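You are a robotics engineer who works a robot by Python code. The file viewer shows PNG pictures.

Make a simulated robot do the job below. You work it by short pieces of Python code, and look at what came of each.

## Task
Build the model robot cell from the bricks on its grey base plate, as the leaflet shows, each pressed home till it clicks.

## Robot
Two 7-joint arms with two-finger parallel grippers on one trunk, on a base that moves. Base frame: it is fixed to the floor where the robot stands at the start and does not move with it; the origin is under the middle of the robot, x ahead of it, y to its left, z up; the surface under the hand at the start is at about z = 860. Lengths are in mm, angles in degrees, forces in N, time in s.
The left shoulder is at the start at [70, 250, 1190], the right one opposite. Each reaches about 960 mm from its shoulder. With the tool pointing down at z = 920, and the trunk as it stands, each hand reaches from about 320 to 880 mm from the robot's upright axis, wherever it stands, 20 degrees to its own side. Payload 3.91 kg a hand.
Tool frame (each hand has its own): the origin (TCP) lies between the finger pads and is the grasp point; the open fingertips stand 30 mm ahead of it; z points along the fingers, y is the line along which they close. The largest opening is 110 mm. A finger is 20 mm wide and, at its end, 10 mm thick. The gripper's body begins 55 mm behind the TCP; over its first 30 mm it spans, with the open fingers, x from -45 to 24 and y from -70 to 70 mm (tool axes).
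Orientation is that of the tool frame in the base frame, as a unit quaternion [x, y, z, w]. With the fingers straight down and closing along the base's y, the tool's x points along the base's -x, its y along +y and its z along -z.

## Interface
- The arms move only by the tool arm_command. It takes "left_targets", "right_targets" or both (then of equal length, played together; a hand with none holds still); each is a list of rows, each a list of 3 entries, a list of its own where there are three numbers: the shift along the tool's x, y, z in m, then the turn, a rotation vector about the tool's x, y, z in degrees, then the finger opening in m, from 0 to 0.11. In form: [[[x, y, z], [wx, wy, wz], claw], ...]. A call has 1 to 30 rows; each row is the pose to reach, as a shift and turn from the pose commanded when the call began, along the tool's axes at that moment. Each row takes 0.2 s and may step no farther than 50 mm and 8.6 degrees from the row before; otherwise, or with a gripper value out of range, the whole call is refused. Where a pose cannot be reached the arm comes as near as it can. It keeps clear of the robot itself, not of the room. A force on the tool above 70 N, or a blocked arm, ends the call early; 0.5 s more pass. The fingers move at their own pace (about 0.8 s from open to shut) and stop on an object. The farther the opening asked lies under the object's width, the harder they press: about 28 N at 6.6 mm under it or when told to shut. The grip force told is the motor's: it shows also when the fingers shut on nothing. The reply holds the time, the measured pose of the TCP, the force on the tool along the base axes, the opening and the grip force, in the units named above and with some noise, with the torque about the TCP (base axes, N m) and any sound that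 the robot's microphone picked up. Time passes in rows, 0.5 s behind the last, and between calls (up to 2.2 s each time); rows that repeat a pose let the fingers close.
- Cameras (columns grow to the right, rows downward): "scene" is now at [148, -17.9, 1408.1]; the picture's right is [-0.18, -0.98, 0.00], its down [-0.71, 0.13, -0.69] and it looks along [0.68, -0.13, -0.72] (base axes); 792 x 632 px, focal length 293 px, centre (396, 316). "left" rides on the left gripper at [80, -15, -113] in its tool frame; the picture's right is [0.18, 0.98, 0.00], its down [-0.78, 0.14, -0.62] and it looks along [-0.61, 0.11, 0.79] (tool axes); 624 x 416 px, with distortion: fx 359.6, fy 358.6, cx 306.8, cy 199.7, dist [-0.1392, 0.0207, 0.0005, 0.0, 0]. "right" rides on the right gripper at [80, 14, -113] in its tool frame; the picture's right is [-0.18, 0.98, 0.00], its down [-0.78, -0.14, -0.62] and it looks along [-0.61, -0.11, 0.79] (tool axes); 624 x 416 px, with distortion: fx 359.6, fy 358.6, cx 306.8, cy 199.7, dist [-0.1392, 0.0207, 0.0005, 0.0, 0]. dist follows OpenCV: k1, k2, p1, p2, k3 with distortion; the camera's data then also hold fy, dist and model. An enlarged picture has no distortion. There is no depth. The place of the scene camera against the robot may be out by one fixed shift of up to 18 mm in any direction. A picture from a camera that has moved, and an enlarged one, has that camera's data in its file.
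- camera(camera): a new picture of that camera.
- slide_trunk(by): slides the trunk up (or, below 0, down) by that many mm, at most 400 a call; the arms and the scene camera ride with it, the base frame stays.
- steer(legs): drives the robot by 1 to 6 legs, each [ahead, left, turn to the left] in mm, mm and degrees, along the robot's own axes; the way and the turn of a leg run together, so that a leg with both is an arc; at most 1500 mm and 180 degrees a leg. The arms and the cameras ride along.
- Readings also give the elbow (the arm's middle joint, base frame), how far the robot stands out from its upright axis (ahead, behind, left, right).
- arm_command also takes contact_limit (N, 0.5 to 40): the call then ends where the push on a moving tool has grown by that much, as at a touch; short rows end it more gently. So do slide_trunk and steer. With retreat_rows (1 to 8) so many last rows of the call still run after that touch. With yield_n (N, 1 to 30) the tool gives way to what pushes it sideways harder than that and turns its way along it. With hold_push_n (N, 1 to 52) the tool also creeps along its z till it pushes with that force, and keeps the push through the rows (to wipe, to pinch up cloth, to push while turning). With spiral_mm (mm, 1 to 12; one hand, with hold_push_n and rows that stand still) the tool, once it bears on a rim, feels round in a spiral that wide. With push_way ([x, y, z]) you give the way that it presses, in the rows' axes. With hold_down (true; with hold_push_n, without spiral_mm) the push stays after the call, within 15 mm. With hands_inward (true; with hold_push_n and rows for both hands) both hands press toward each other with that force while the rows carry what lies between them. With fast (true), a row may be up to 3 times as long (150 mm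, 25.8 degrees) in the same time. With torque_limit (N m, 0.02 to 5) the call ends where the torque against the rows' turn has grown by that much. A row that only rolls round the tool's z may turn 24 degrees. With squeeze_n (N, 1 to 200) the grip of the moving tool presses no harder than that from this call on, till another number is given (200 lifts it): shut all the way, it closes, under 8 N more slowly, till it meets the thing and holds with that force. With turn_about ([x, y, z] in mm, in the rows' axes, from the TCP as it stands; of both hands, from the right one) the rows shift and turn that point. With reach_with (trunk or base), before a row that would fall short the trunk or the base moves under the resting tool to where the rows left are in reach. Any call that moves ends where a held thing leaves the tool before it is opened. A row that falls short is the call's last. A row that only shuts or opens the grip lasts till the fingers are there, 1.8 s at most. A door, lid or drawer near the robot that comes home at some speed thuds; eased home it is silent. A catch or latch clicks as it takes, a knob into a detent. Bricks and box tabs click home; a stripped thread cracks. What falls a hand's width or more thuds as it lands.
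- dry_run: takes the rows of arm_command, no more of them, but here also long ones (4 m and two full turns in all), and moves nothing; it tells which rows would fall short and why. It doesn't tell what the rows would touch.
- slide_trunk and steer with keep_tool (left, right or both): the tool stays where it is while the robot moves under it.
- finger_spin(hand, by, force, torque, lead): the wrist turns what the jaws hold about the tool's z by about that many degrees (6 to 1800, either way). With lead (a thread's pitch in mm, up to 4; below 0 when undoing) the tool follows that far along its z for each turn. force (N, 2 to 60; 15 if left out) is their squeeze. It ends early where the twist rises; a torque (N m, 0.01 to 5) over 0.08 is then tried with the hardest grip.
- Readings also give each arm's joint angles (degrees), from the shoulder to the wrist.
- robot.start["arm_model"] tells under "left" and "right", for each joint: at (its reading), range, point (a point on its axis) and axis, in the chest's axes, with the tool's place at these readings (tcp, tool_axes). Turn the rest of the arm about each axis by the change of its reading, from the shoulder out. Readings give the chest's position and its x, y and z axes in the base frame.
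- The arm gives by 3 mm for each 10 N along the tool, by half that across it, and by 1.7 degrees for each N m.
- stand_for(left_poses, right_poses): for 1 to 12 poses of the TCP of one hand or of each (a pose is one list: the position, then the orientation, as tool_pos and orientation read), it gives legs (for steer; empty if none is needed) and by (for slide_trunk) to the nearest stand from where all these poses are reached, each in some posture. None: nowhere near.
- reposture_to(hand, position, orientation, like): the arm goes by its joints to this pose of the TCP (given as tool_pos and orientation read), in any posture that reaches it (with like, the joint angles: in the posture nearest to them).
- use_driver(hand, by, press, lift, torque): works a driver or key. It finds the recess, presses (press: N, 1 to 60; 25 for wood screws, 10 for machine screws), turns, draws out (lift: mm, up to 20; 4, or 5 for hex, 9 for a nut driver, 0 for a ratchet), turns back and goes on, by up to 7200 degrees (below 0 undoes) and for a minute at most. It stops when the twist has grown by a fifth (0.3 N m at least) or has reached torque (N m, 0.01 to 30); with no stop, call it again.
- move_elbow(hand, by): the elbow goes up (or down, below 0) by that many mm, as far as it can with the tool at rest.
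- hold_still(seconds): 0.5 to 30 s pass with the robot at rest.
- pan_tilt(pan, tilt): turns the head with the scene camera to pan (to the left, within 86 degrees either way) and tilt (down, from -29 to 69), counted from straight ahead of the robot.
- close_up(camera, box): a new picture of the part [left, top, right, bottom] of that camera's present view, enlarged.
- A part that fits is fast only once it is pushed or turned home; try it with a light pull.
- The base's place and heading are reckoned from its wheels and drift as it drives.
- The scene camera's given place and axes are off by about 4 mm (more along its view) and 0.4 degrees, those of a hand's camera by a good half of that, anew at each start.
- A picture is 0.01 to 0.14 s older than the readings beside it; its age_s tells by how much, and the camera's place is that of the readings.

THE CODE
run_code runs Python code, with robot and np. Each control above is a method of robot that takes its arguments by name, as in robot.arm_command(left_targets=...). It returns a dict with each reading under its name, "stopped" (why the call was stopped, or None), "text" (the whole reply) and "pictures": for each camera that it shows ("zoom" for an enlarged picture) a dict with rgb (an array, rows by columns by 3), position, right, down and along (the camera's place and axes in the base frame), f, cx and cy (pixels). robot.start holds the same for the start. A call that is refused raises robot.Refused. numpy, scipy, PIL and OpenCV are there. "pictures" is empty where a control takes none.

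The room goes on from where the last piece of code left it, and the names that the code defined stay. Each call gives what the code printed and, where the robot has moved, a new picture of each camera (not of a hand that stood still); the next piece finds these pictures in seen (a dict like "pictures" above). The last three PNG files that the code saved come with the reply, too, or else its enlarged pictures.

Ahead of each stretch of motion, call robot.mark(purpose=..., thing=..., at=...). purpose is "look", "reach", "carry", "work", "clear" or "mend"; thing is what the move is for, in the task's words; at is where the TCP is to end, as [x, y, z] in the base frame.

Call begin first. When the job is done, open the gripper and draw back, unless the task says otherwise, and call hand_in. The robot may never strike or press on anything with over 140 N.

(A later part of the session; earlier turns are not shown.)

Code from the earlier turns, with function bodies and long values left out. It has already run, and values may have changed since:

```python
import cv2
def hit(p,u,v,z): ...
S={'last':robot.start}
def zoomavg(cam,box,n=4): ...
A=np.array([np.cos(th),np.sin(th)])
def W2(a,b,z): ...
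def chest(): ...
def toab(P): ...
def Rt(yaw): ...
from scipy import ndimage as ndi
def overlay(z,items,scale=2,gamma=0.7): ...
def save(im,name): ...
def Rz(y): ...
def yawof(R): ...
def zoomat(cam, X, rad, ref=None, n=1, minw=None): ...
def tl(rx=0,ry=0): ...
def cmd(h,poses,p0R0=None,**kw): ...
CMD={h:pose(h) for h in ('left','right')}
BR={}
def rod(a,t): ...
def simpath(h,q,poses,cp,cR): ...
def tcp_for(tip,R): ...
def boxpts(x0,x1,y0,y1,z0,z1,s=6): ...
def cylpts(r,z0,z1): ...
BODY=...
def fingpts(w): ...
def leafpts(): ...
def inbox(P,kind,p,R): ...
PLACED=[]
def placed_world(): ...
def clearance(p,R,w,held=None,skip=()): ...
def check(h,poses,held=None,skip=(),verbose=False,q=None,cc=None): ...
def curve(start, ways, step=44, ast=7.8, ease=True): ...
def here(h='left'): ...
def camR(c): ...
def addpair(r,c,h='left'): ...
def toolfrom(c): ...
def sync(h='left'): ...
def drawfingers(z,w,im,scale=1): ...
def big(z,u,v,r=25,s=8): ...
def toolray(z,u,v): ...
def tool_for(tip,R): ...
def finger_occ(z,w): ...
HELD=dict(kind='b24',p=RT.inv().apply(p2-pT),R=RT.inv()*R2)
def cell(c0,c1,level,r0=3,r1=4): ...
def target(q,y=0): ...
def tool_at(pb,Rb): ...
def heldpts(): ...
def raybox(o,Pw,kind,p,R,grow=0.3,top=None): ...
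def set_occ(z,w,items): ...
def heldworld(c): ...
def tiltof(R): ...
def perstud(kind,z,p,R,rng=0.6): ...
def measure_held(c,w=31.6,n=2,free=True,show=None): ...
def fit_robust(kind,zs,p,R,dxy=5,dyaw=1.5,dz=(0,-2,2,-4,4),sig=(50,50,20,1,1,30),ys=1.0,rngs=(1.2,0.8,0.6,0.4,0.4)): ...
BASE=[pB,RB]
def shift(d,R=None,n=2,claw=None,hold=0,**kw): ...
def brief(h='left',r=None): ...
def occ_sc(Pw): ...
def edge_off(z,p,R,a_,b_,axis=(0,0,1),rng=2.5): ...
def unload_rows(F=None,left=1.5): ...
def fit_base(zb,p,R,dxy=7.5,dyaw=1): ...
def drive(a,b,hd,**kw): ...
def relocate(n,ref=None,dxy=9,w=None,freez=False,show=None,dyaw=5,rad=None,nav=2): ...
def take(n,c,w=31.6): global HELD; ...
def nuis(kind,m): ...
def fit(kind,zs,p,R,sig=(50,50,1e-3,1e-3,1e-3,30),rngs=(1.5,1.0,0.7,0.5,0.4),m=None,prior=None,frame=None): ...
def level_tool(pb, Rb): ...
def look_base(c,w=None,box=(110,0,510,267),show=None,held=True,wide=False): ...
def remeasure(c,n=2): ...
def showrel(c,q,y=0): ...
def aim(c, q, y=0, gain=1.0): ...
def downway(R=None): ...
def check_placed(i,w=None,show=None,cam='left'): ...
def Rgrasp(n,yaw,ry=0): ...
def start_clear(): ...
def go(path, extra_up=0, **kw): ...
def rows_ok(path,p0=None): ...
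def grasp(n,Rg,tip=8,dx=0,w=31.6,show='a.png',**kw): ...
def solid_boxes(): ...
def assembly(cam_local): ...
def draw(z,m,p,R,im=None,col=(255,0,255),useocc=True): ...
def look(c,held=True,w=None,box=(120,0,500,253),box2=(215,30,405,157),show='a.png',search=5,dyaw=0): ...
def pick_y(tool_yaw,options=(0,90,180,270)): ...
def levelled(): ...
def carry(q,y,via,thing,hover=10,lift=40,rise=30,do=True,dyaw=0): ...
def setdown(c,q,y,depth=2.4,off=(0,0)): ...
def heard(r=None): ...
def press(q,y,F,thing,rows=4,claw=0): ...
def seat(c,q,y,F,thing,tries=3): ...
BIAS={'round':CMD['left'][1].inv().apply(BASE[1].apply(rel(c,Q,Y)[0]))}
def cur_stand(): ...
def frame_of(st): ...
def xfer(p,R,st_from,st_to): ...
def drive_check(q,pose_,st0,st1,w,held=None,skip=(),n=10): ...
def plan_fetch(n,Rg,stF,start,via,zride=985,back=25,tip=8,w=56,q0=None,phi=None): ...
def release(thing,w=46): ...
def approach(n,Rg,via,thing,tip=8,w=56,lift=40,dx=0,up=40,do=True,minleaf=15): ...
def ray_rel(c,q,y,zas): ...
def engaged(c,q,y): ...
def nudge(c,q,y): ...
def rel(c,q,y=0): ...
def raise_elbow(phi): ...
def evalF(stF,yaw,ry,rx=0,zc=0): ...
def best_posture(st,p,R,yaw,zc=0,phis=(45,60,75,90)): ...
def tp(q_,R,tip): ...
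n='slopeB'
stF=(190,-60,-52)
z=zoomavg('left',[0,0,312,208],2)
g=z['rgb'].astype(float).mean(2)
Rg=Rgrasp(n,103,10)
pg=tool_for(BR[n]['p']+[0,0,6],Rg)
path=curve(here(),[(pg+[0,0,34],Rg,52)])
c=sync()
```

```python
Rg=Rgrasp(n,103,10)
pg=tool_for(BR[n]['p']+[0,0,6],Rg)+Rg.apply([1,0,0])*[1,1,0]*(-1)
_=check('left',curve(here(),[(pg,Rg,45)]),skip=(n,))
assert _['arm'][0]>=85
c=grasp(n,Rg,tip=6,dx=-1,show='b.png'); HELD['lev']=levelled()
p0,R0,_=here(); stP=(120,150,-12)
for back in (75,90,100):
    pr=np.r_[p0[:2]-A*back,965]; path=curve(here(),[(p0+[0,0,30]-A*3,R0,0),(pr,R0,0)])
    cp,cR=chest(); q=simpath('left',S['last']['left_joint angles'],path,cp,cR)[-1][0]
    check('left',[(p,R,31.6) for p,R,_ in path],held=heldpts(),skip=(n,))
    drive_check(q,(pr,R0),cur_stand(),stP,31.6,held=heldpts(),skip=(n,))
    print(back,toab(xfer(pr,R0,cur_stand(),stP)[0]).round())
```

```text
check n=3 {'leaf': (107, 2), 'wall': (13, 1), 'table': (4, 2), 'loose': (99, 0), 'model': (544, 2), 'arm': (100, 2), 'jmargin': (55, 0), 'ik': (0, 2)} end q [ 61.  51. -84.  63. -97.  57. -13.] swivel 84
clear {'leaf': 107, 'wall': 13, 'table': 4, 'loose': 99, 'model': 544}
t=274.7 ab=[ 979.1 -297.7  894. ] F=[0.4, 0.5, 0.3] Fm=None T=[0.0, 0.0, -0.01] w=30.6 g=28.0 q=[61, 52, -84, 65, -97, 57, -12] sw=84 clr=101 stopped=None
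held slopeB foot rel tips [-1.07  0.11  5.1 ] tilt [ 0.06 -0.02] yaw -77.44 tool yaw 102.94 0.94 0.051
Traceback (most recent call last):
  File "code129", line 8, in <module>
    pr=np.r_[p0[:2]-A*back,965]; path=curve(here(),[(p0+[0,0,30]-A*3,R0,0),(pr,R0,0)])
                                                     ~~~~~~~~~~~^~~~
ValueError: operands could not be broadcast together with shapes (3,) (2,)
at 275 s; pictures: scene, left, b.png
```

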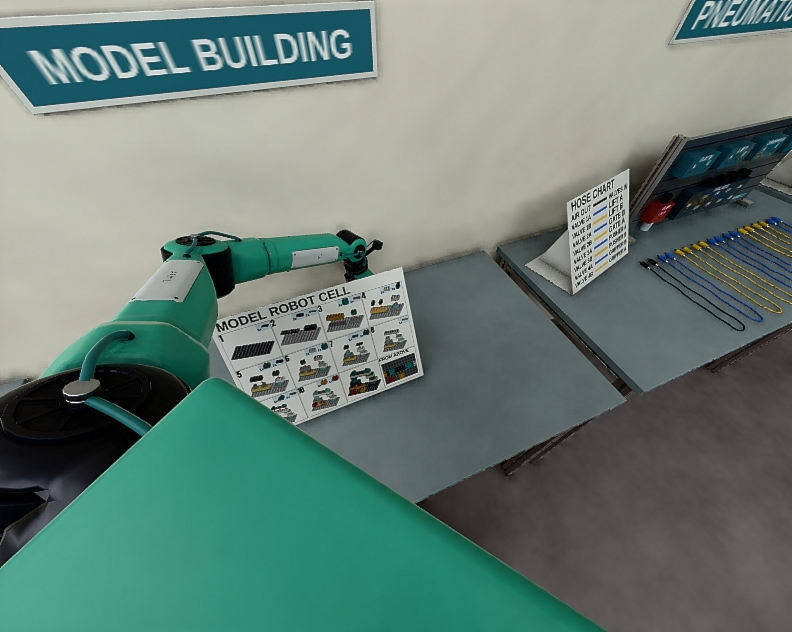

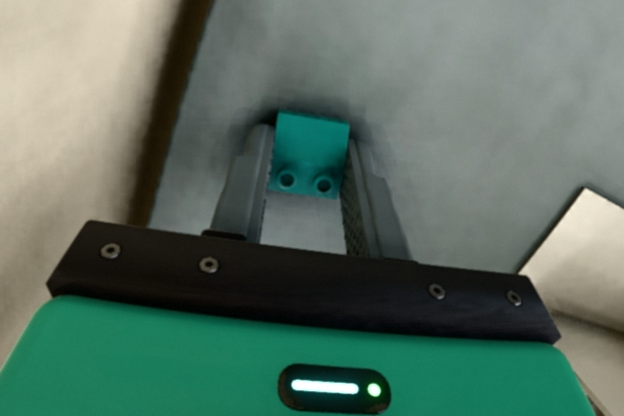

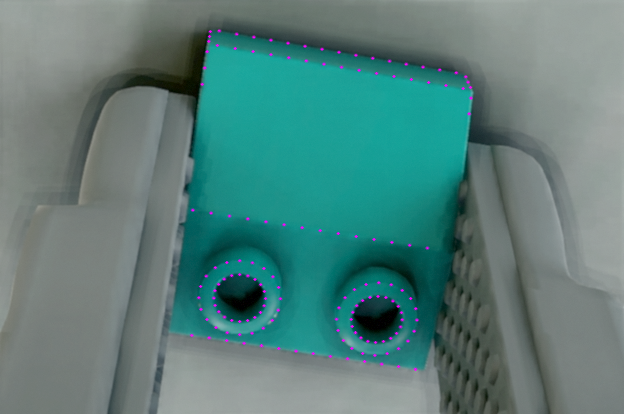

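```python
A3=np.r_[A,0]
for back,zr in ((55,975),(65,975),(75,975),(65,995)):
    pr=np.r_[p0[:2]-A*back,zr]; path=curve(here(),[(p0+[0,0,30]-A3*3,R0,0),(pr,R0,0)])
    cp,cR=chest(); q=simpath('left',S['last']['left_joint angles'],path,cp,cR)[-1][0]
    check('left',[(p,R,31.6) for p,R,_ in path],held=heldpts(),skip=(n,))
    drive_check(q,(pr,R0),cur_stand(),stP,31.6,held=heldpts(),skip=(n,))
    print(back,toab(xfer(pr,R0,cur_stand(),stP)[0]).round())
```

```text
check n=5 {'leaf': (76, 4), 'wall': (15, 0), 'table': (2, 0), 'loose': (99, 0), 'model': (540, 4), 'arm': (101, 0), 'jmargin': (51, 4), 'ik': (0, 4)} end q [  66.   59.  -84.   83. -101.   64.    0.] swivel 86
drive {'leaf': (76, np.float64(0.0)), 'wall': (33, np.float64(0.4)), 'table': (79, np.float64(1.0)), 'loose': (56, np.float64(1.0)), 'model': (141, np.float64(1.0)), 'arm': (121, np.float64(0.3))}
55 [[830. 440. 975.]]
check n=5 {'leaf': (67, 4), 'wall': (15, 0), 'table': (3, 0), 'loose': (99, 0), 'model': (536, 4), 'arm': (101, 0), 'jmargin': (51, 4), 'ik': (0, 4)} end q [  66.   59.  -84.   85. -102.   64.    2.] swivel 86
drive {'leaf': (67, np.float64(0.0)), 'wall': (42, np.float64(0.4)), 'table': (79, np.float64(1.0)), 'loose': (57, np.float64(1.0)), 'model': (133, np.float64(1.0)), 'arm': (116, np.float64(0.3))}
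65 [[822. 434. 975.]]
check n=5 {'leaf': (58, 4), 'wall': (15, 0), 'table': (3, 0), 'loose': (99, 0), 'model': (533, 4), 'arm': (101, 0), 'jmargin': (51, 4), 'ik': (0, 4)} end q [  66.   59.  -85.   87. -102.   64.    4.] swivel 86
drive {'leaf': (58, np.float64(0.0)), 'wall': (52, np.float64(0.4)), 'table': (79, np.float64(1.0)), 'loose': (59, np.float64(1.0)), 'model': (124, np.float64(1.0)), 'arm': (112, np.float64(0.3))}
75 [[815. 427. 975.]]
check n=5 {'leaf': (68, 4), 'wall': (15, 0), 'table': (4, 0), 'loose': (99, 0), 'model': (542, 3), 'arm': (102, 0), 'jmargin': (49, 4), 'ik': (0, 4)} end q [  68.   60.  -84.   86. -101.   66.    3.] swivel 87
drive {'leaf': (68, np.float64(0.0)), 'wall': (42, np.float64(0.4)), 'table': (99, np.float64(1.0)), 'loose': (77, np.float64(1.0)), 'model': (139, np.float64(1.0)), 'arm': (128, np.float64(0.3))}
65 [[822. 434. 995.]]
at 275 s; pictures: none, as the robot has not moved
```

```python
Q=cell(2,3,121.6); Y=0
pr=np.r_[p0[:2]-A*62,990]; path=curve(here(),[(p0+[0,0,30]-A3*3,R0,0),(pr,R0,0)])
robot.mark(purpose='carry',thing='second teal slope',at=tp(Q,Rt(270)*tl(0,10),6).tolist())
assert rows_ok(path); r=cmd('left',path); brief(); c=sync(); remeasure(c)
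wd,_=drive_check(np.array(S['last']['left_joint angles']),CMD['left'],cur_stand(),stP,31.6,held=heldpts(),skip=(n,))
assert wd['wall'][0]>=22 and wd['leaf'][0]>=45 and wd['arm'][0]>=90 and abs(S['last']['left_grip_width']-30.6)<1
r=drive(*stP,contact_limit=10); c=S['cam']
print(pick_y(270))
```

```text
t=276.3 ab=[ 918.1 -295.2  989.6] F=[0.3, 0.1, -0.2] Fm=None T=[0.0, 0.01, -0.02] w=30.6 g=28.0 q=[67, 60, -83, 87, -102, 66, 2] sw=87 clr=132 stopped=None
held moved [-0.05  0.01  0.06] [ 0.02 -0.05  0.06] foot rel tips [-1.12  0.12  5.16] 0.94 0.044 [-0.03  0.02 -0.03]
drive {'leaf': (74, np.float64(0.0)), 'wall': (39, np.float64(0.4)), 'table': (94, np.float64(0.0)), 'loose': (72, np.float64(1.0)), 'model': (140, np.float64(1.0)), 'arm': (126, np.float64(0.3))}
t=282.7 ab=[821.3 437.7 990. ] F=[-0.3, 0.3, -0.3] Fm=None T=[0.02, -0.01, 0.02] w=30.6 g=28.3 q=[67, 60, -83, 87, -102, 66, 2] sw=87 clr=379 stopped=None
stand [113. 150.] -12.4
0
at 283 s; pictures: scene, right, left, 1129_zoom.png, 1130_zoom.png
```

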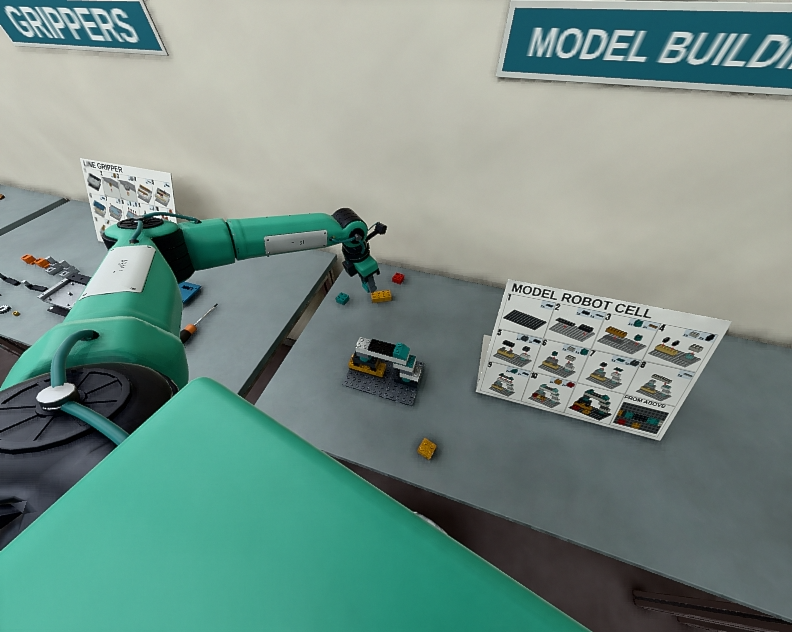

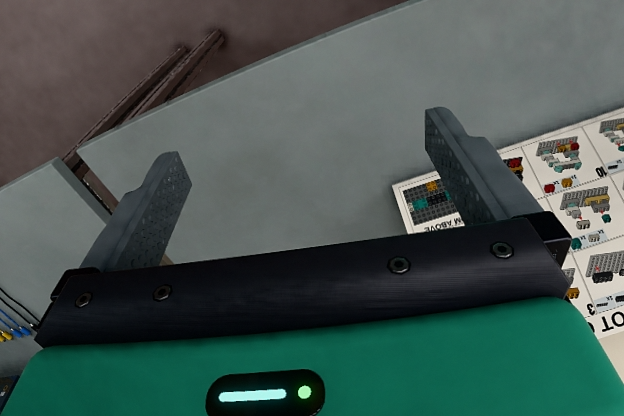

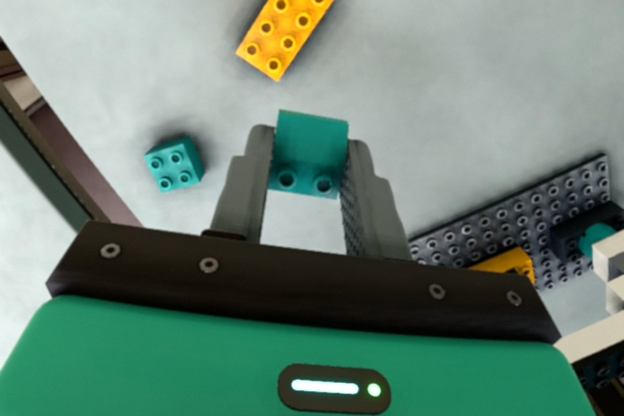

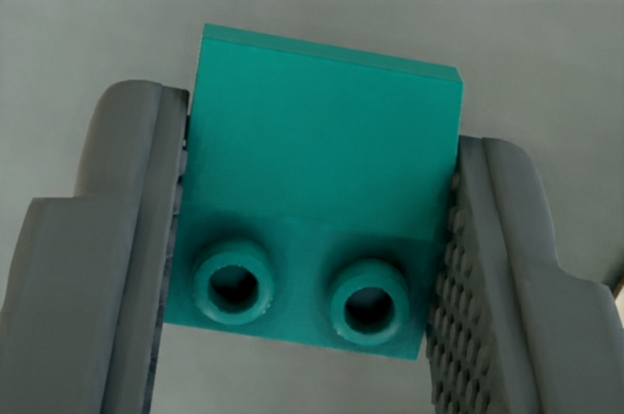

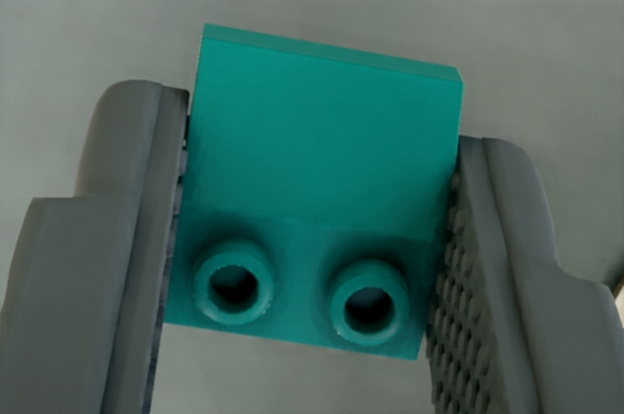

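```python
import copy
old={k:(BR[k]['p'].copy(),BR[k]['R']) for k in ('t22','y24')}
i1=relocate('t22',freez=False,dxy=14,w=31); i2=relocate('y24',freez=False,dxy=14,w=31)
save(np.hstack([i1,i2]),'b.png')
via=[(W2(700,420,1055),Rt(215)*tl(0,10))]
_=carry(Q,Y,via,'second teal slope',lift=0,hover=14,rise=16,do=False)
```

```text
t22 [830.2 539.8 859. ] yaw -20.6 shift [ 8.2  2.8 -0. ] 0.35 0.235
y24 [876.8 421.  859. ] yaw 117.3 shift [-4.2 -3.2 -0. ] 0.98 0.034
check n=19 {'leaf': (248, 18), 'wall': (142, 0), 'table': (95, 0), 'loose': (72, 0), 'model': (3, 18), 'arm': (320, 18), 'jmargin': (9, 18), 'ik': (0, 18)} end q [  62.   63.  -79.  123. -111.   95.  163.] swivel 93
at 283 s; pictures: b.png
```

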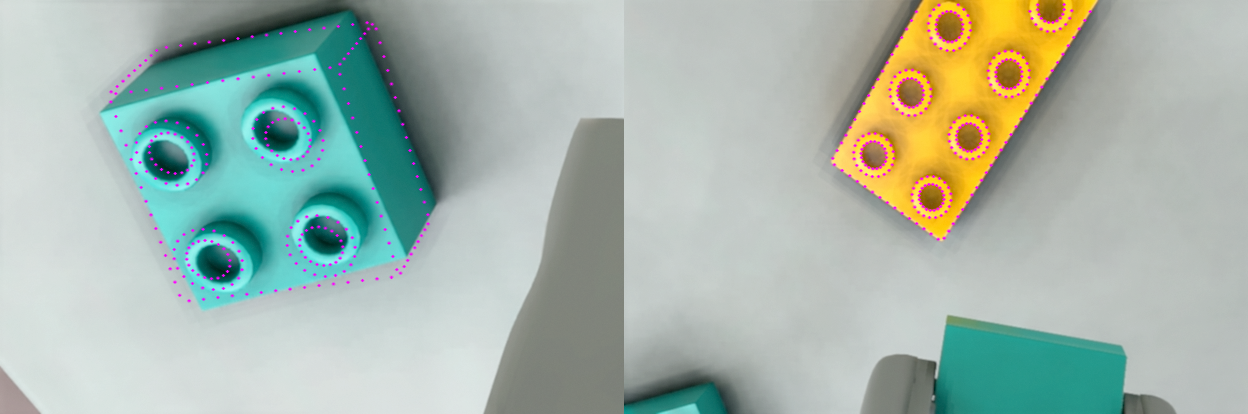

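```python
relocate('t22',freez=False,dxy=6,dyaw=14,w=31)
keep=list(BASE); inf=look(c,box=(400,120,624,269),box2=None,search=8,dyaw=1.4,show='b.png')
print((toab(BASE[0])-toab(keep[0])).round(1))
if inf['inl']<0.5 or np.linalg.norm(BASE[0]-keep[0])>10: BASE[:]=[keep[0]+W2(-1,-3.5,0),keep[1]]; print('kept')
BASE[1]=Rz(yawof(BASE[1])); BASE[0][2]=858.8
c=carry(Q,Y,via,'second teal slope',lift=0,hover=14.5,rise=16,dyaw=1.4)
```

```text
t22 [830.4 539.7 859. ] yaw -12.2 shift [ 0.2 -0.  -0. ] 0.96 0.058
base [612.12 320.24 858.98] 89.51 [ 0.12 -0.19] 1475 0.85 0.076
[[-2.3 -2.1  0.4]]
check n=19 {'leaf': (247, 18), 'wall': (142, 0), 'table': (95, 0), 'loose': (72, 0), 'model': (4, 18), 'arm': (320, 18), 'jmargin': (9, 17), 'ik': (0, 18)} end q [  62.   63.  -79.  124. -111.   95.  163.] swivel 93
t=287.4 ab=[ 611.1  366.4 1037.6] F=[-0.2, 0.0, 0.5] Fm=None T=[0.0, 0.0, -0.03] w=30.6 g=27.7 q=[62, 63, -79, 124, -111, 95, 163] sw=93 clr=322 stopped=None
held moved [-0.48  0.04  0.26] [-0.   -0.55 -0.22] foot rel tips [-1.6   0.15  5.43] 0.96 0.069 [0.01 0.01 0.06]
base [616.12 315.49 859.41] 89.72 [-0.11  0.19] 2926 0.78 0.091
rel [ 4.78  2.75 14.41] [ 0.32  0.42 -0.03]
at 287 s; pictures: scene, left, b.png, a.png
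```

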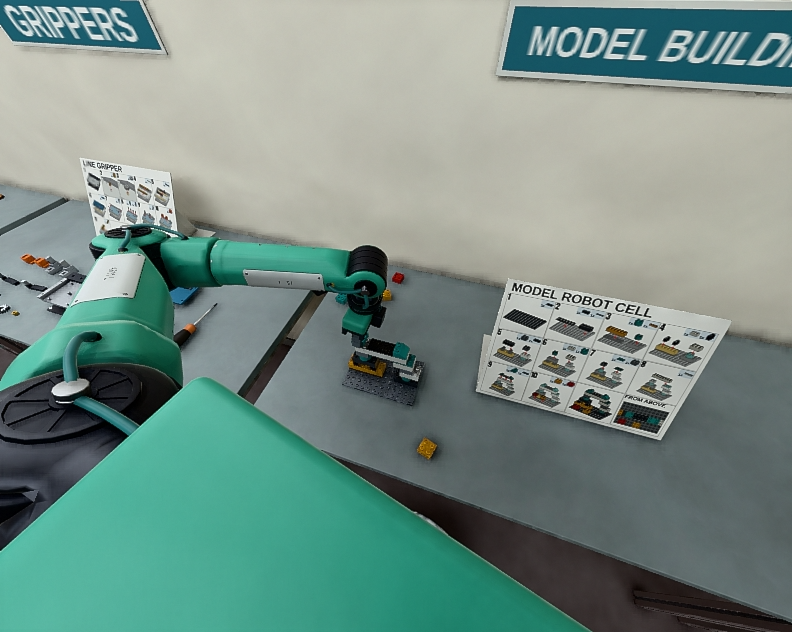

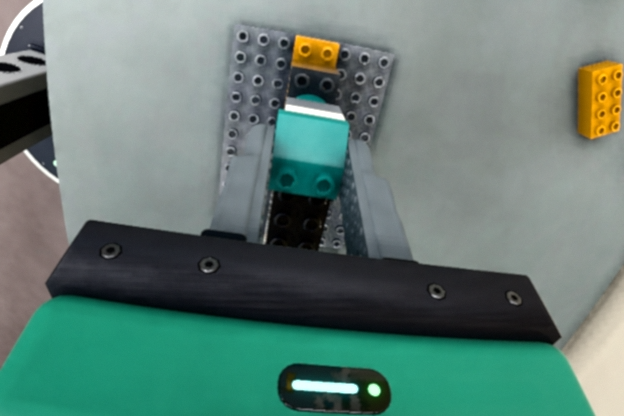

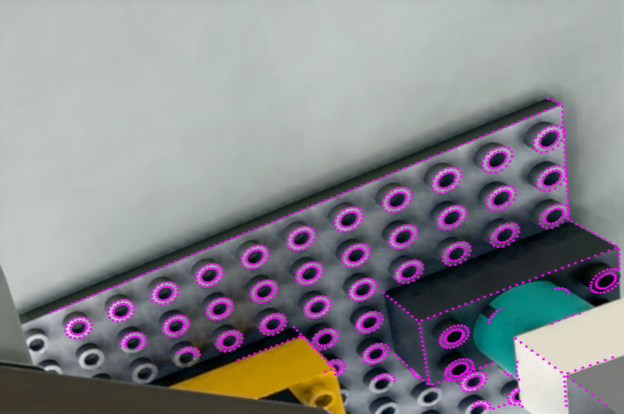

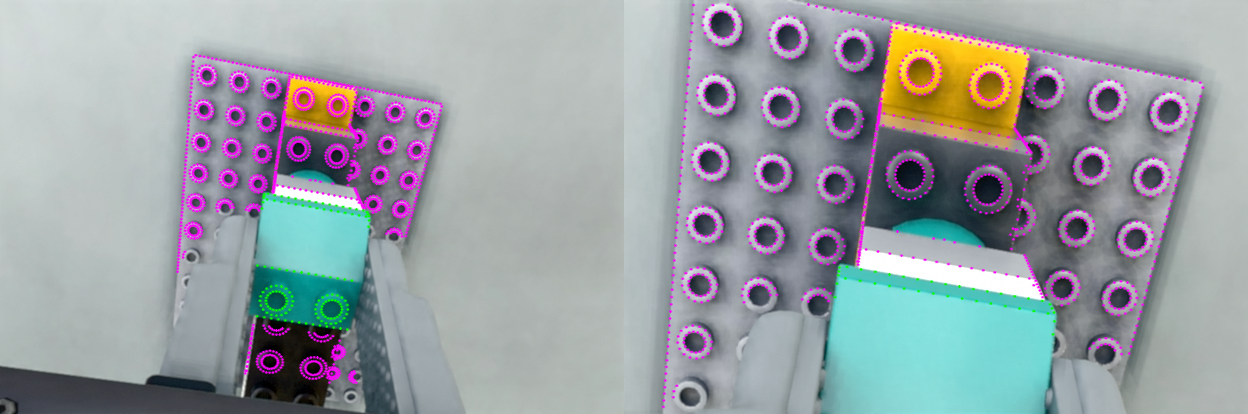

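```python
d,e=rel(c,Q,Y); pa,Ra=aim(c,Q,Y,gain=0.9); pa=pa+BASE[1].apply([0.2,0,0]); h=d[2]-8.0
r=cmd('left',[(pa-[0,0,h*0.5],Ra,0),(pa-[0,0,h],Ra,0)]); brief(); c=sync()
remeasure(c); look(c,search=3); showrel(c,Q,Y)
```

```text
t=288.3 ab=[ 613.5  361.2 1030.7] F=[-1.7, -0.5, -0.2] Fm=None T=[0.02, -0.03, 0.0] w=30.6 g=28.2 q=[61, 62, -79, 124, -112, 95, 163] sw=94 clr=315 stopped=None
held moved [ 0.05 -0.   -0.02] [-0.02  0.01 -0.02] foot rel tips [-1.54  0.15  5.4 ] 0.99 0.063 [0.01 0.01 0.06]
base [615.   313.95 857.86] 89.67 [-0.05  0.19] 2993 0.82 0.083
rel [ 0.16 -0.25  7.93] [ 0.3   0.38 -0.04]
at 288 s; pictures: scene, left, a.png
```

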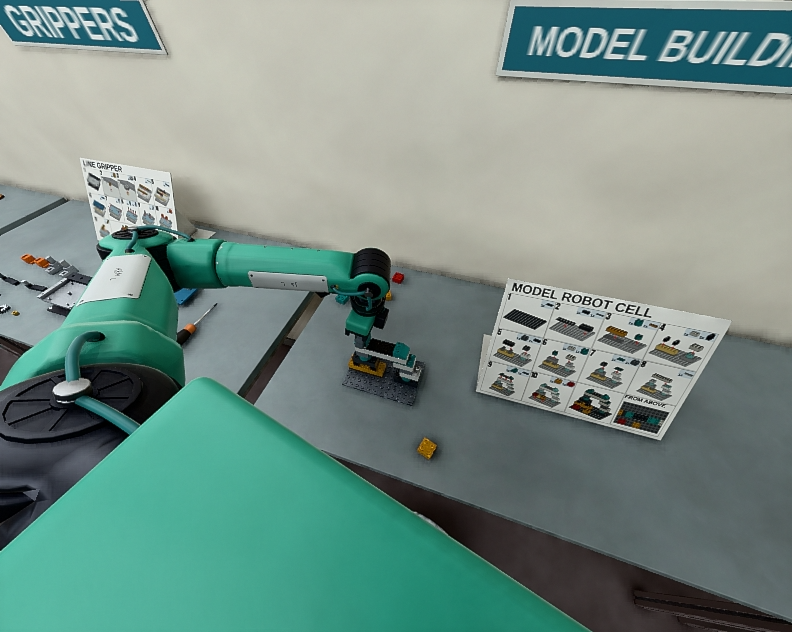

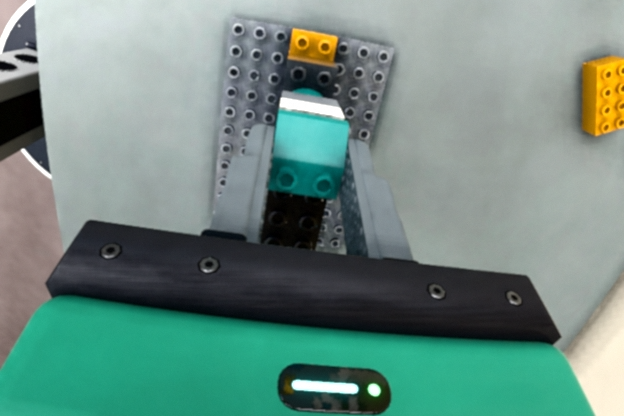

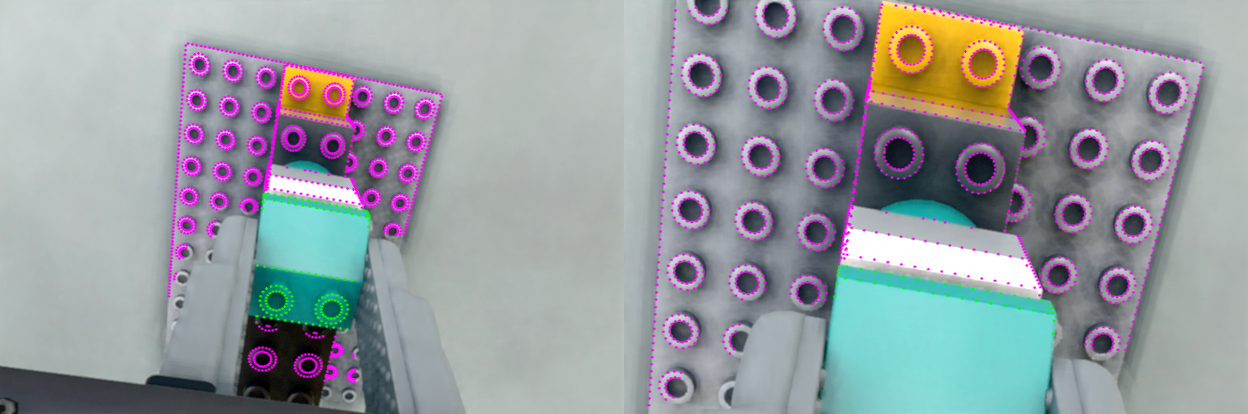

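```python
c=setdown(c,Q,Y,off=(0.1,0)); print(engaged(c,Q,Y), ray_rel(c,Q,Y,4.3), ray_rel(c,Q,Y,3.3))
if engaged(c,Q,Y): c=press(Q,Y,20,'second teal slope'); print(heard())
```

```text
t=289.1 ab=[ 615.   361.1 1026.6] F=[0.5, -0.5, 2.1] Fm=None T=[-0.02, -0.05, -0.01] w=30.6 g=28.1 q=[61, 62, -79, 123, -112, 94, 163] sw=93 clr=314 stopped=None
held moved [-0.07  0.03  0.08] [-0.01 -0.09 -0.02] foot rel tips [-1.61  0.18  5.49] 0.98 0.069 [0.02 0.01 0.07]
base [616.01 316.38 858.66] 89.67 [-0.19  0.08] 3004 0.82 0.083
rel [0.31 0.07 2.92] [ 0.2   0.5  -0.01]
True [0.86173004 0.21085464] [0.46241944 0.10847104]
t=290.1 ab=[ 614.9  361.2 1026.5] F=[1.4, 3.9, 20.1] Fm=[1.45, 2.43, 16.44] T=[0.02, 0.04, -0.05] w=30.6 g=28.2 q=[61, 62, -79, 123, -112, 94, 163] sw=93 clr=316 stopped=None
held moved [ 0.03 -0.01 -0.07] [-0.02 -0.07 -0.01] foot rel tips [-1.59  0.17  5.41] 0.98 0.069 [0.01 0.   0.07]
base [615.98 316.41 858.6 ] 89.67 [-0.18  0.08] 3014 0.82 0.082
rel [0.3  0.14 2.95] [0.07 0.62 0.02]
False
at 290 s; pictures: scene, left, a.png
```

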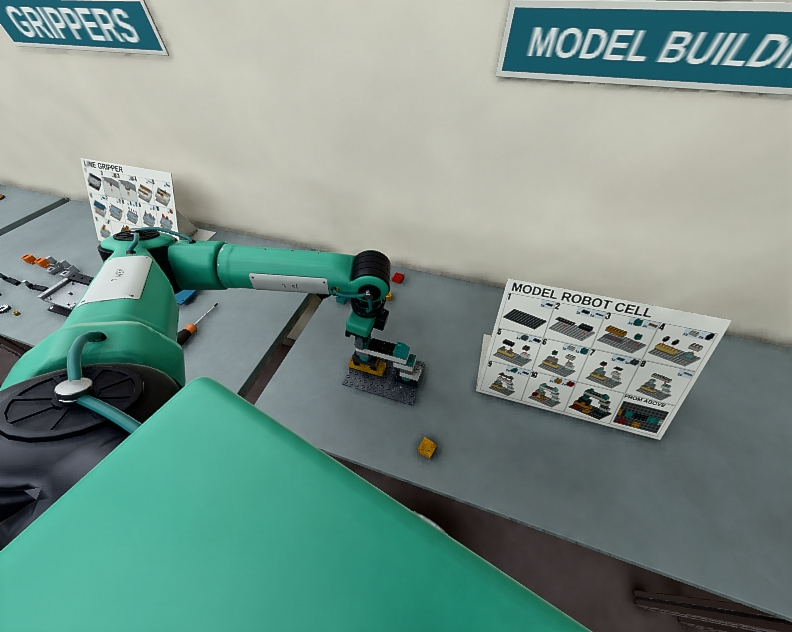

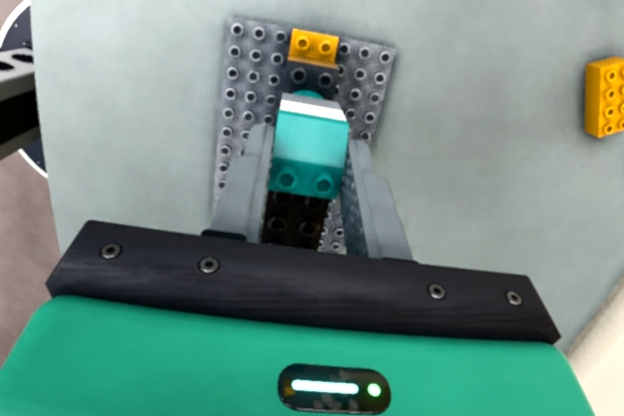

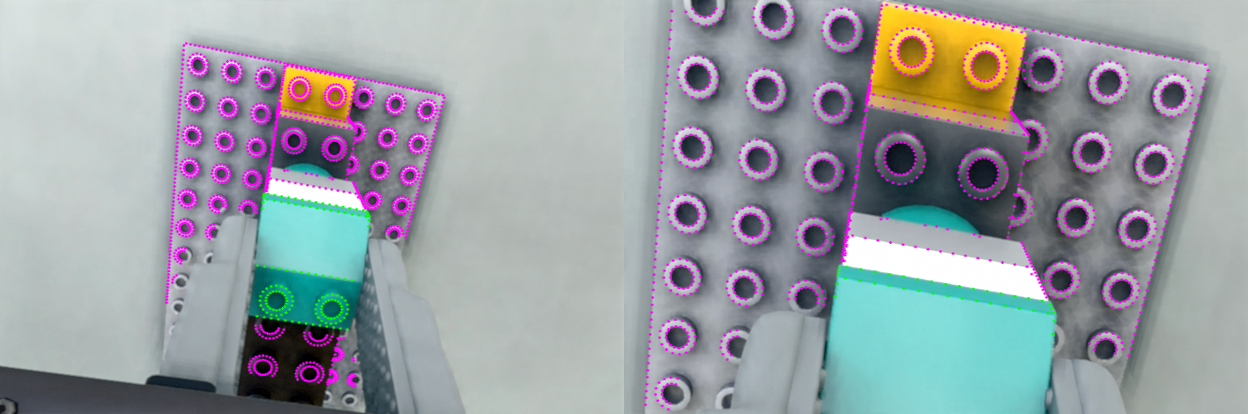

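```python
sc=robot.camera(camera='scene')['pictures']['scene']
z=zoomavg('scene',[330,312,430,392],6)
save(cv2.resize(z['rgb'][60:460,100:700],None,fx=2.4,fy=2.4,interpolation=cv2.INTER_CUBIC),'a.png')
k_,p_,R_=heldworld(c); z2=zoomat('left',p_+[0,0,10],34,ref=c,n=4); save(cv2.resize(z2['rgb'],None,fx=2,fy=2,interpolation=cv2.INTER_CUBIC),'b.png')
```

```text
at 290 s; pictures: a.png, b.png
```

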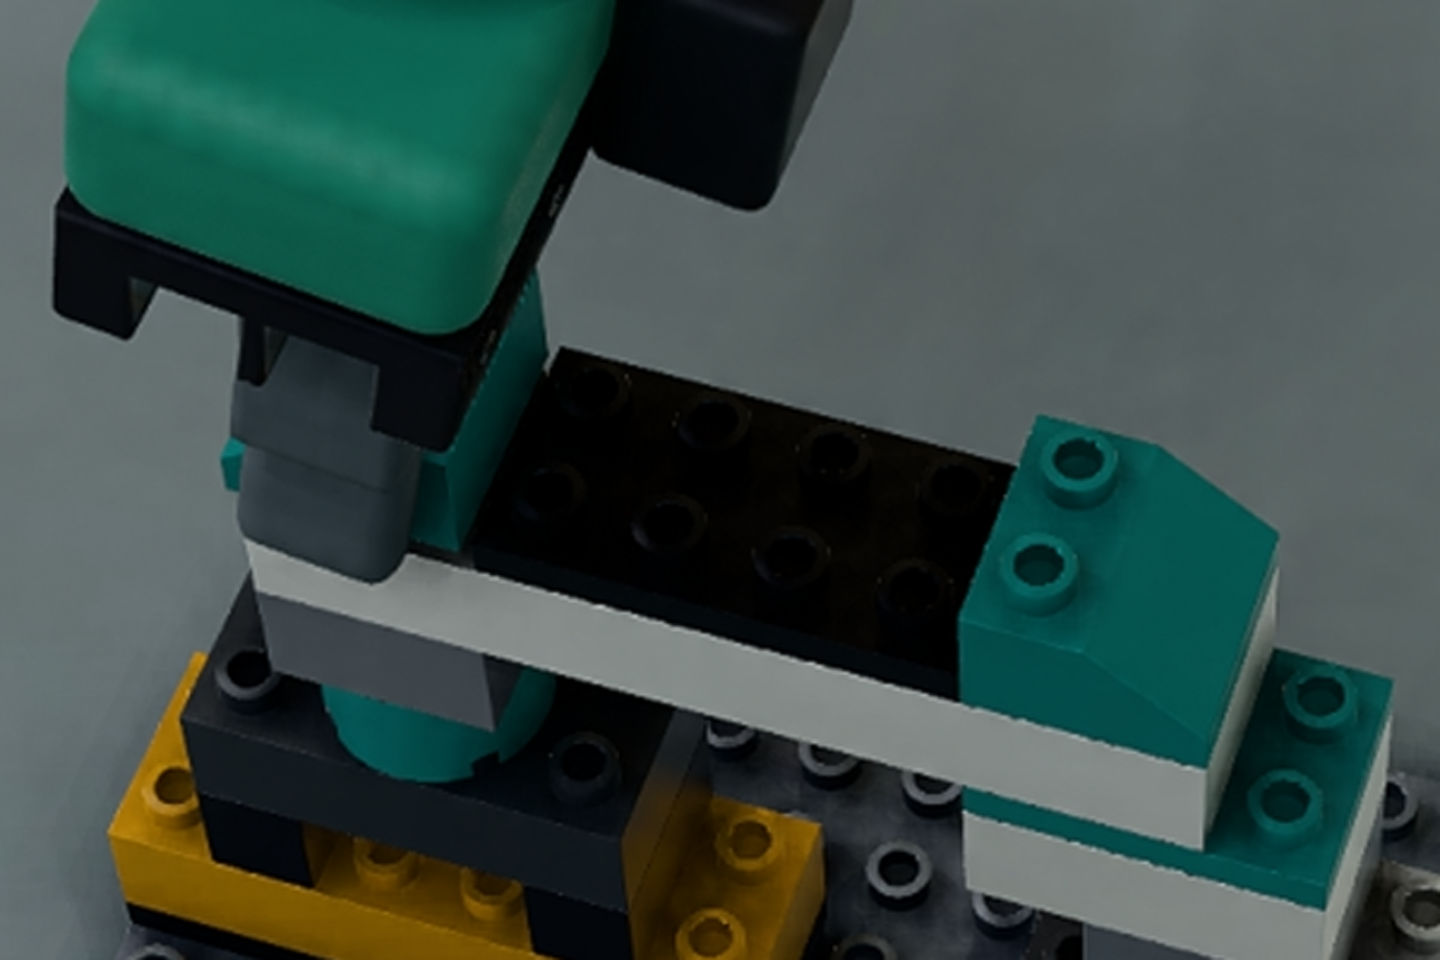

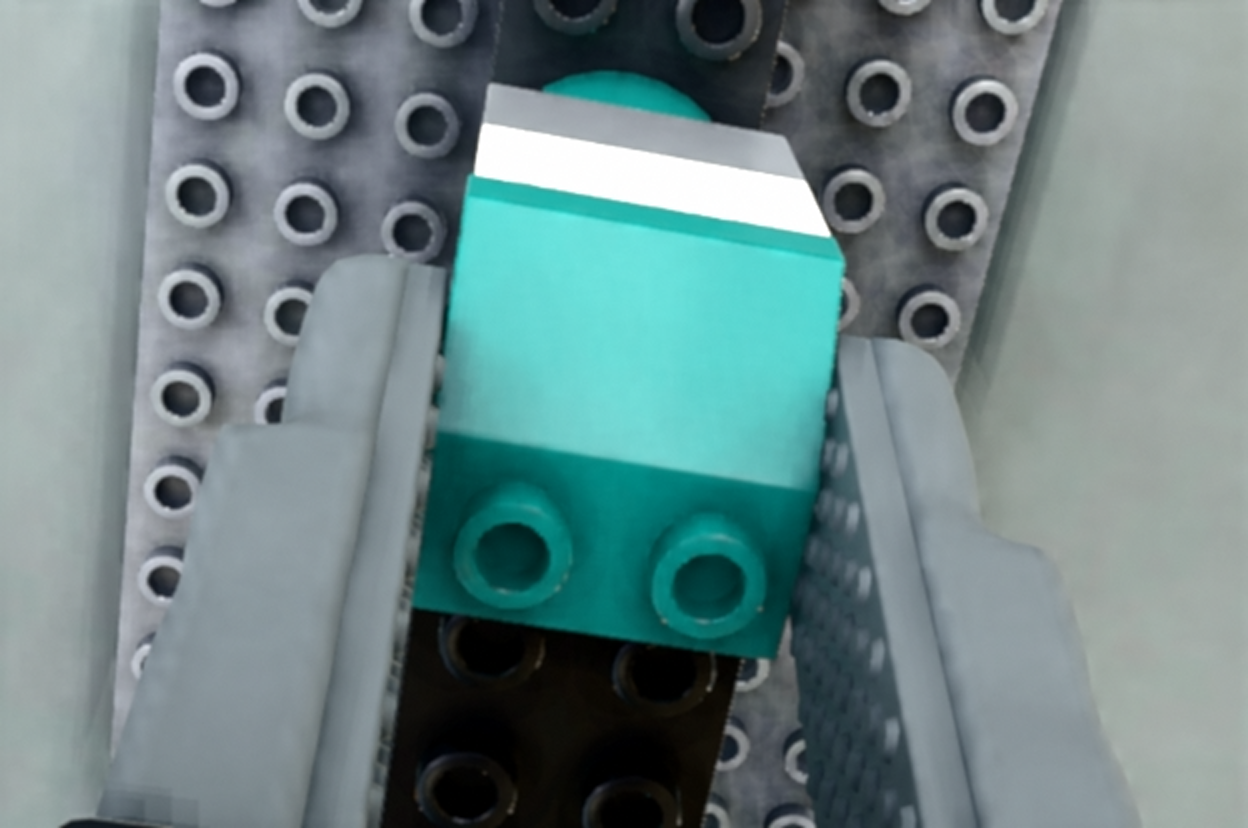

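```python
robot.mark(purpose='mend',thing='second teal slope',at=tp(Q,CMD['left'][1],6).tolist())
d,e=rel(c,Q,Y); l=ray_rel(c,Q,Y,4.3); true=np.r_[l,4.3]
BIAS['slope']=toolfrom(c)[1].inv().apply(BASE[1].apply(d-true)); print(BIAS['slope']); showrel(c,Q,Y)
c=nudge(c,Q,Y); print(engaged(c,Q,Y), ray_rel(c,Q,Y,4.3), ray_rel(c,Q,Y,3.3))
```

```text
[-0.76826165  0.14545525  1.23780354]
rel [0.84 0.28 4.3 ] [0.07 0.62 0.02]
on the stud tops, off by [0.84 0.28]
t=291.1 ab=[ 613.5  360.2 1025.5] F=[0.3, -0.1, 0.9] Fm=None T=[0.0, -0.01, 0.0] w=30.6 g=27.8 q=[61, 62, -79, 123, -112, 94, 163] sw=94 clr=315 stopped=None
held moved [ 0.04  0.01 -0.04] [-0.01  0.07 -0.04] foot rel tips [-1.55  0.17  5.37] 0.99 0.067 [0.02 0.01 0.07]
base [615.35 314.52 858.28] 89.76 [-0.03  0.2 ] 2995 0.83 0.083
rel [-0.11 -0.19  3.92] [ 0.2   0.45 -0.08]
True [ 0.03877378 -0.15586434] [-0.35983958 -0.25682611]
at 291 s; pictures: scene, a.png
```

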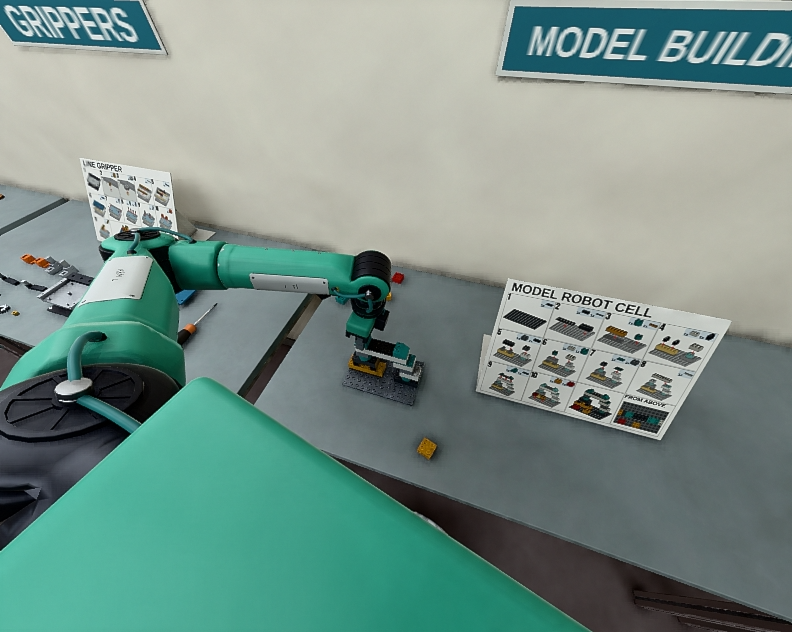

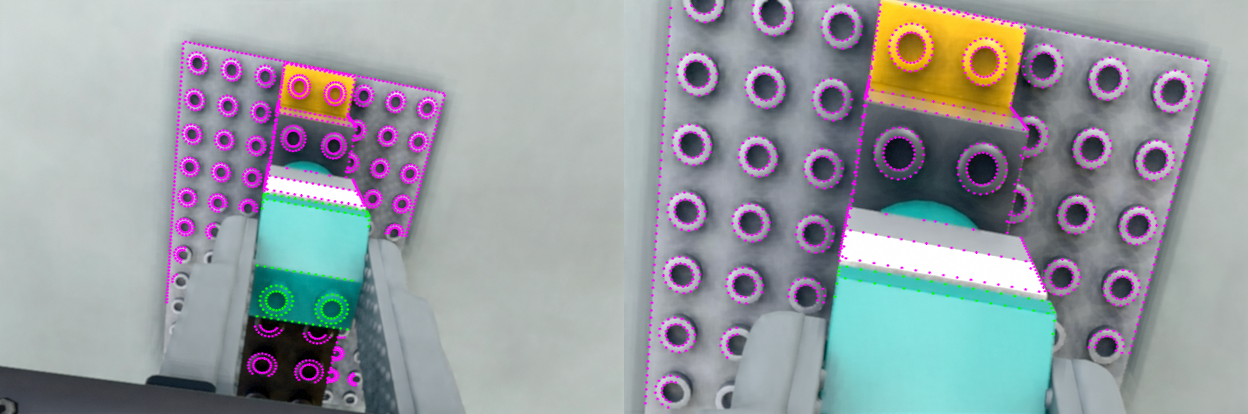

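```python
c=press(Q,Y,21,'second teal slope'); print(heard())
```

```text
t=292.1 ab=[ 614.3  360.6 1020.9] F=[0.8, 4.0, 20.2] Fm=[0.52, 2.06, 11.8] T=[0.09, 0.04, -0.01] w=30.6 g=28.5 q=[60, 61, -79, 123, -113, 94, 163] sw=94 clr=312 stopped=None
   >> ['heard: click']
held moved [-0.14  0.02  0.17] [-0.01 -0.05  0.02] foot rel tips [-1.69  0.19  5.54] 0.99 0.065 [0.03 0.01 0.08]
base [615.53 313.43 858.05] 89.68 [-0.09  0.19] 2971 0.82 0.08
rel [-0.23 -0.23  0.01] [ 0.04  0.33 -0.05]
True
at 292 s; pictures: scene, left, a.png
```

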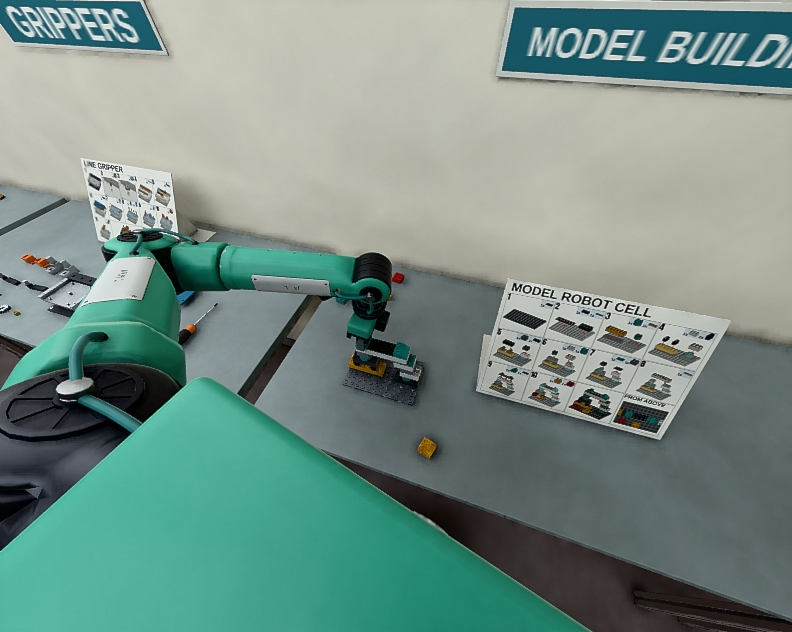

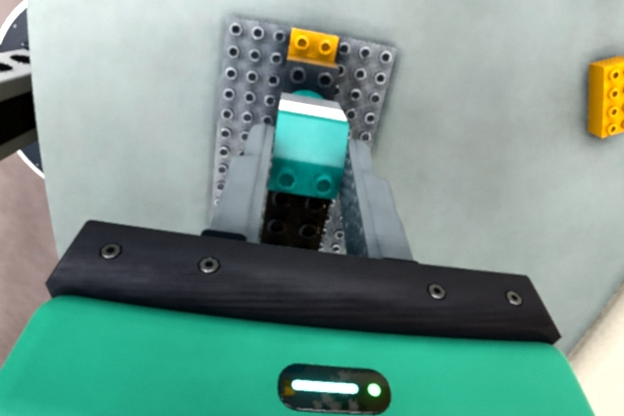

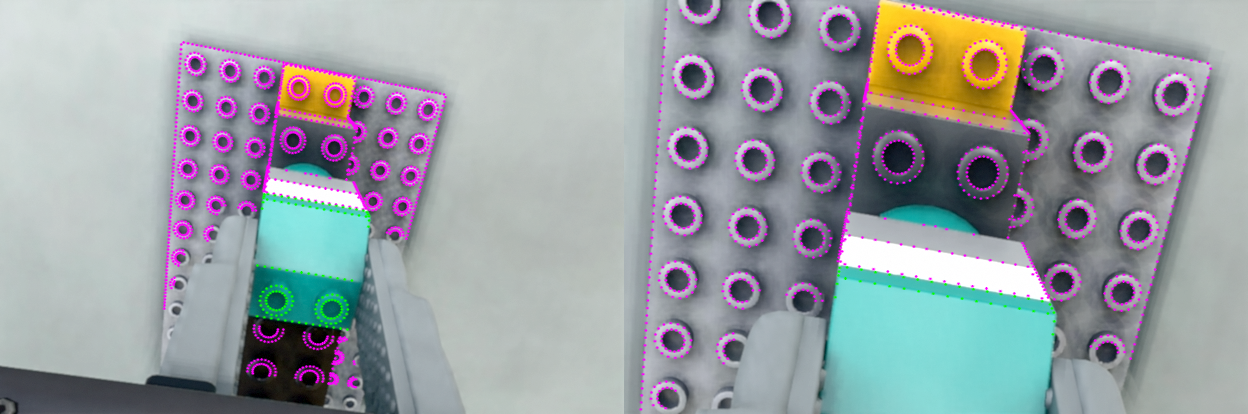

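```python
PLACED.append(('slope',Q,Y)); c=release('second teal slope')
for nm,q_ in (('yellow',cell(5,6,0,0,1)),('red',cell(1,2,0,0,1))):
    for ry in (-17,-20):
        R_=Rt(0)*tl(0,ry); p_=tp(q_,R_,10.4)+R_.apply([1,0,0])*[1,1,0]*(-3)
        print(nm,ry,{k:int(v) for k,v in clearance(p_,R_,46).items()}, min(inbox(R_.apply(BODY)+p_,*it) for it in placed_world()).round(1))
n='y22'
for yaw in (73,163,-17):
    Rg=Rgrasp(n,yaw,-20); print('yaw',yaw)
    via=[(W2(560,300,1072),Rt(200)),(W2(490,210,1010),Rt((yaw+200)/2 if yaw>0 else 90)*tl(0,-10))]
    _=approach(n,Rg,via,'yellow 2x2 brick',lift=36,tip=10.4,up=40,do=False)
```

```text
t=293.1 ab=[ 613.8  359.8 1023.3] F=[-0.8, -0.2, -0.4] Fm=None T=[0.01, -0.05, 0.0] w=45.8 g=0.0 q=[60, 61, -79, 123, -113, 94, 163] sw=94 clr=311 stopped=None
yellow -17 {'leaf': 200, 'wall': 472, 'table': 12, 'loose': 99, 'model': 3} 13.1
yellow -20 {'leaf': 202, 'wall': 477, 'table': 11, 'loose': 99, 'model': 2} 18.2
red -17 {'leaf': 257, 'wall': 471, 'table': 12, 'loose': 99, 'model': 3} 13.1
red -20 {'leaf': 258, 'wall': 476, 'table': 11, 'loose': 99, 'model': 2} 18.2
yaw 73
check n=28 {'leaf': (146, 19), 'wall': (380, 0), 'table': (46, 27), 'loose': (99, 0), 'model': (16, 0), 'arm': (281, 21), 'jmargin': (10, 0), 'ik': (0, 27)} end q [  67.   19. -110.  120. -118.   98.   14.] swivel 94
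yaw 163
check n=17 {'leaf': (98, 16), 'wall': (380, 0), 'table': (46, 16), 'loose': (99, 0), 'model': (16, 0), 'arm': (221, 16), 'jmargin': (10, 0), 'ik': (0, 16)} end q [  57.   33.  -92.  116. -104.   88.   79.] swivel 102
yaw -17
check n=39 {'leaf': (163, 19), 'wall': (380, 0), 'table': (46, 38), 'loose': (99, 0), 'model': (16, 0), 'arm': (303, 20), 'jmargin': (9, 35), 'ik': (0, 38)} end q [  79.   21. -131.  135. -149.   79.  -54.] swivel 76
at 293 s; pictures: scene, left
```

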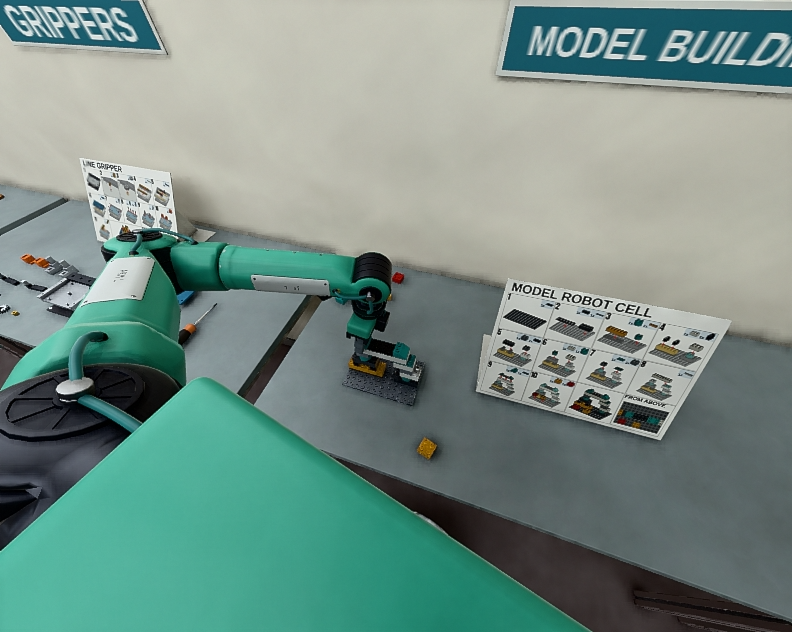

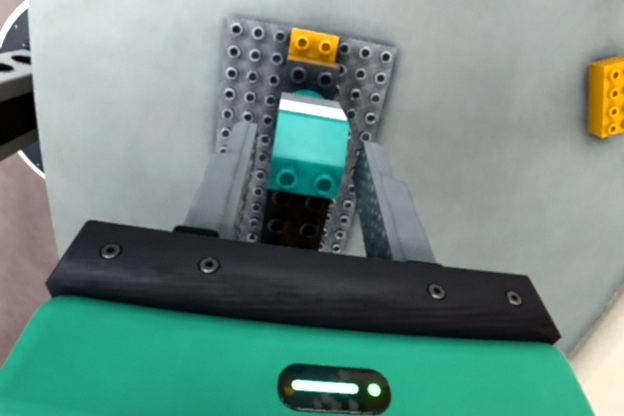

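```python
RY=-18; n='y22'; Rg=Rgrasp(n,73,RY)
via=[(W2(545,290,1062),Rt(195)),(W2(480,200,995),Rt(120)*tl(0,-11))]
c=approach(n,Rg,via,'yellow 2x2 brick',lift=38,tip=10.4,up=38)
```

```text
check n=28 {'leaf': (151, 19), 'wall': (381, 0), 'table': (45, 27), 'loose': (99, 0), 'model': (17, 0), 'arm': (285, 22), 'jmargin': (10, 11), 'ik': (0, 27)} end q [  67.   20. -110.  121. -119.   96.   13.] swivel 94
DRY: left hand would fall short: row 26, 27, 28, 29 (row 26: joint 6, 7 at its end (1 is at the shoulder); short by 6.0 mm and 190.0 degrees; another posture of the arm reaches the last pose; with reach_with the robot looks for a place from which the rows are in reach)
Traceback (most recent call last):
  File "code140", line 3, in <module>
    c=approach(n,Rg,via,'yellow 2x2 brick',lift=38,tip=10.4,up=38)
  File "code76", line 12, in approach
    assert rows_ok(path[:k]); r=cmd('left',path[:k]); path=path[k:]
           ~~~~~~~^^^^^^^^^^
AssertionError
at 293 s; pictures: scene
```

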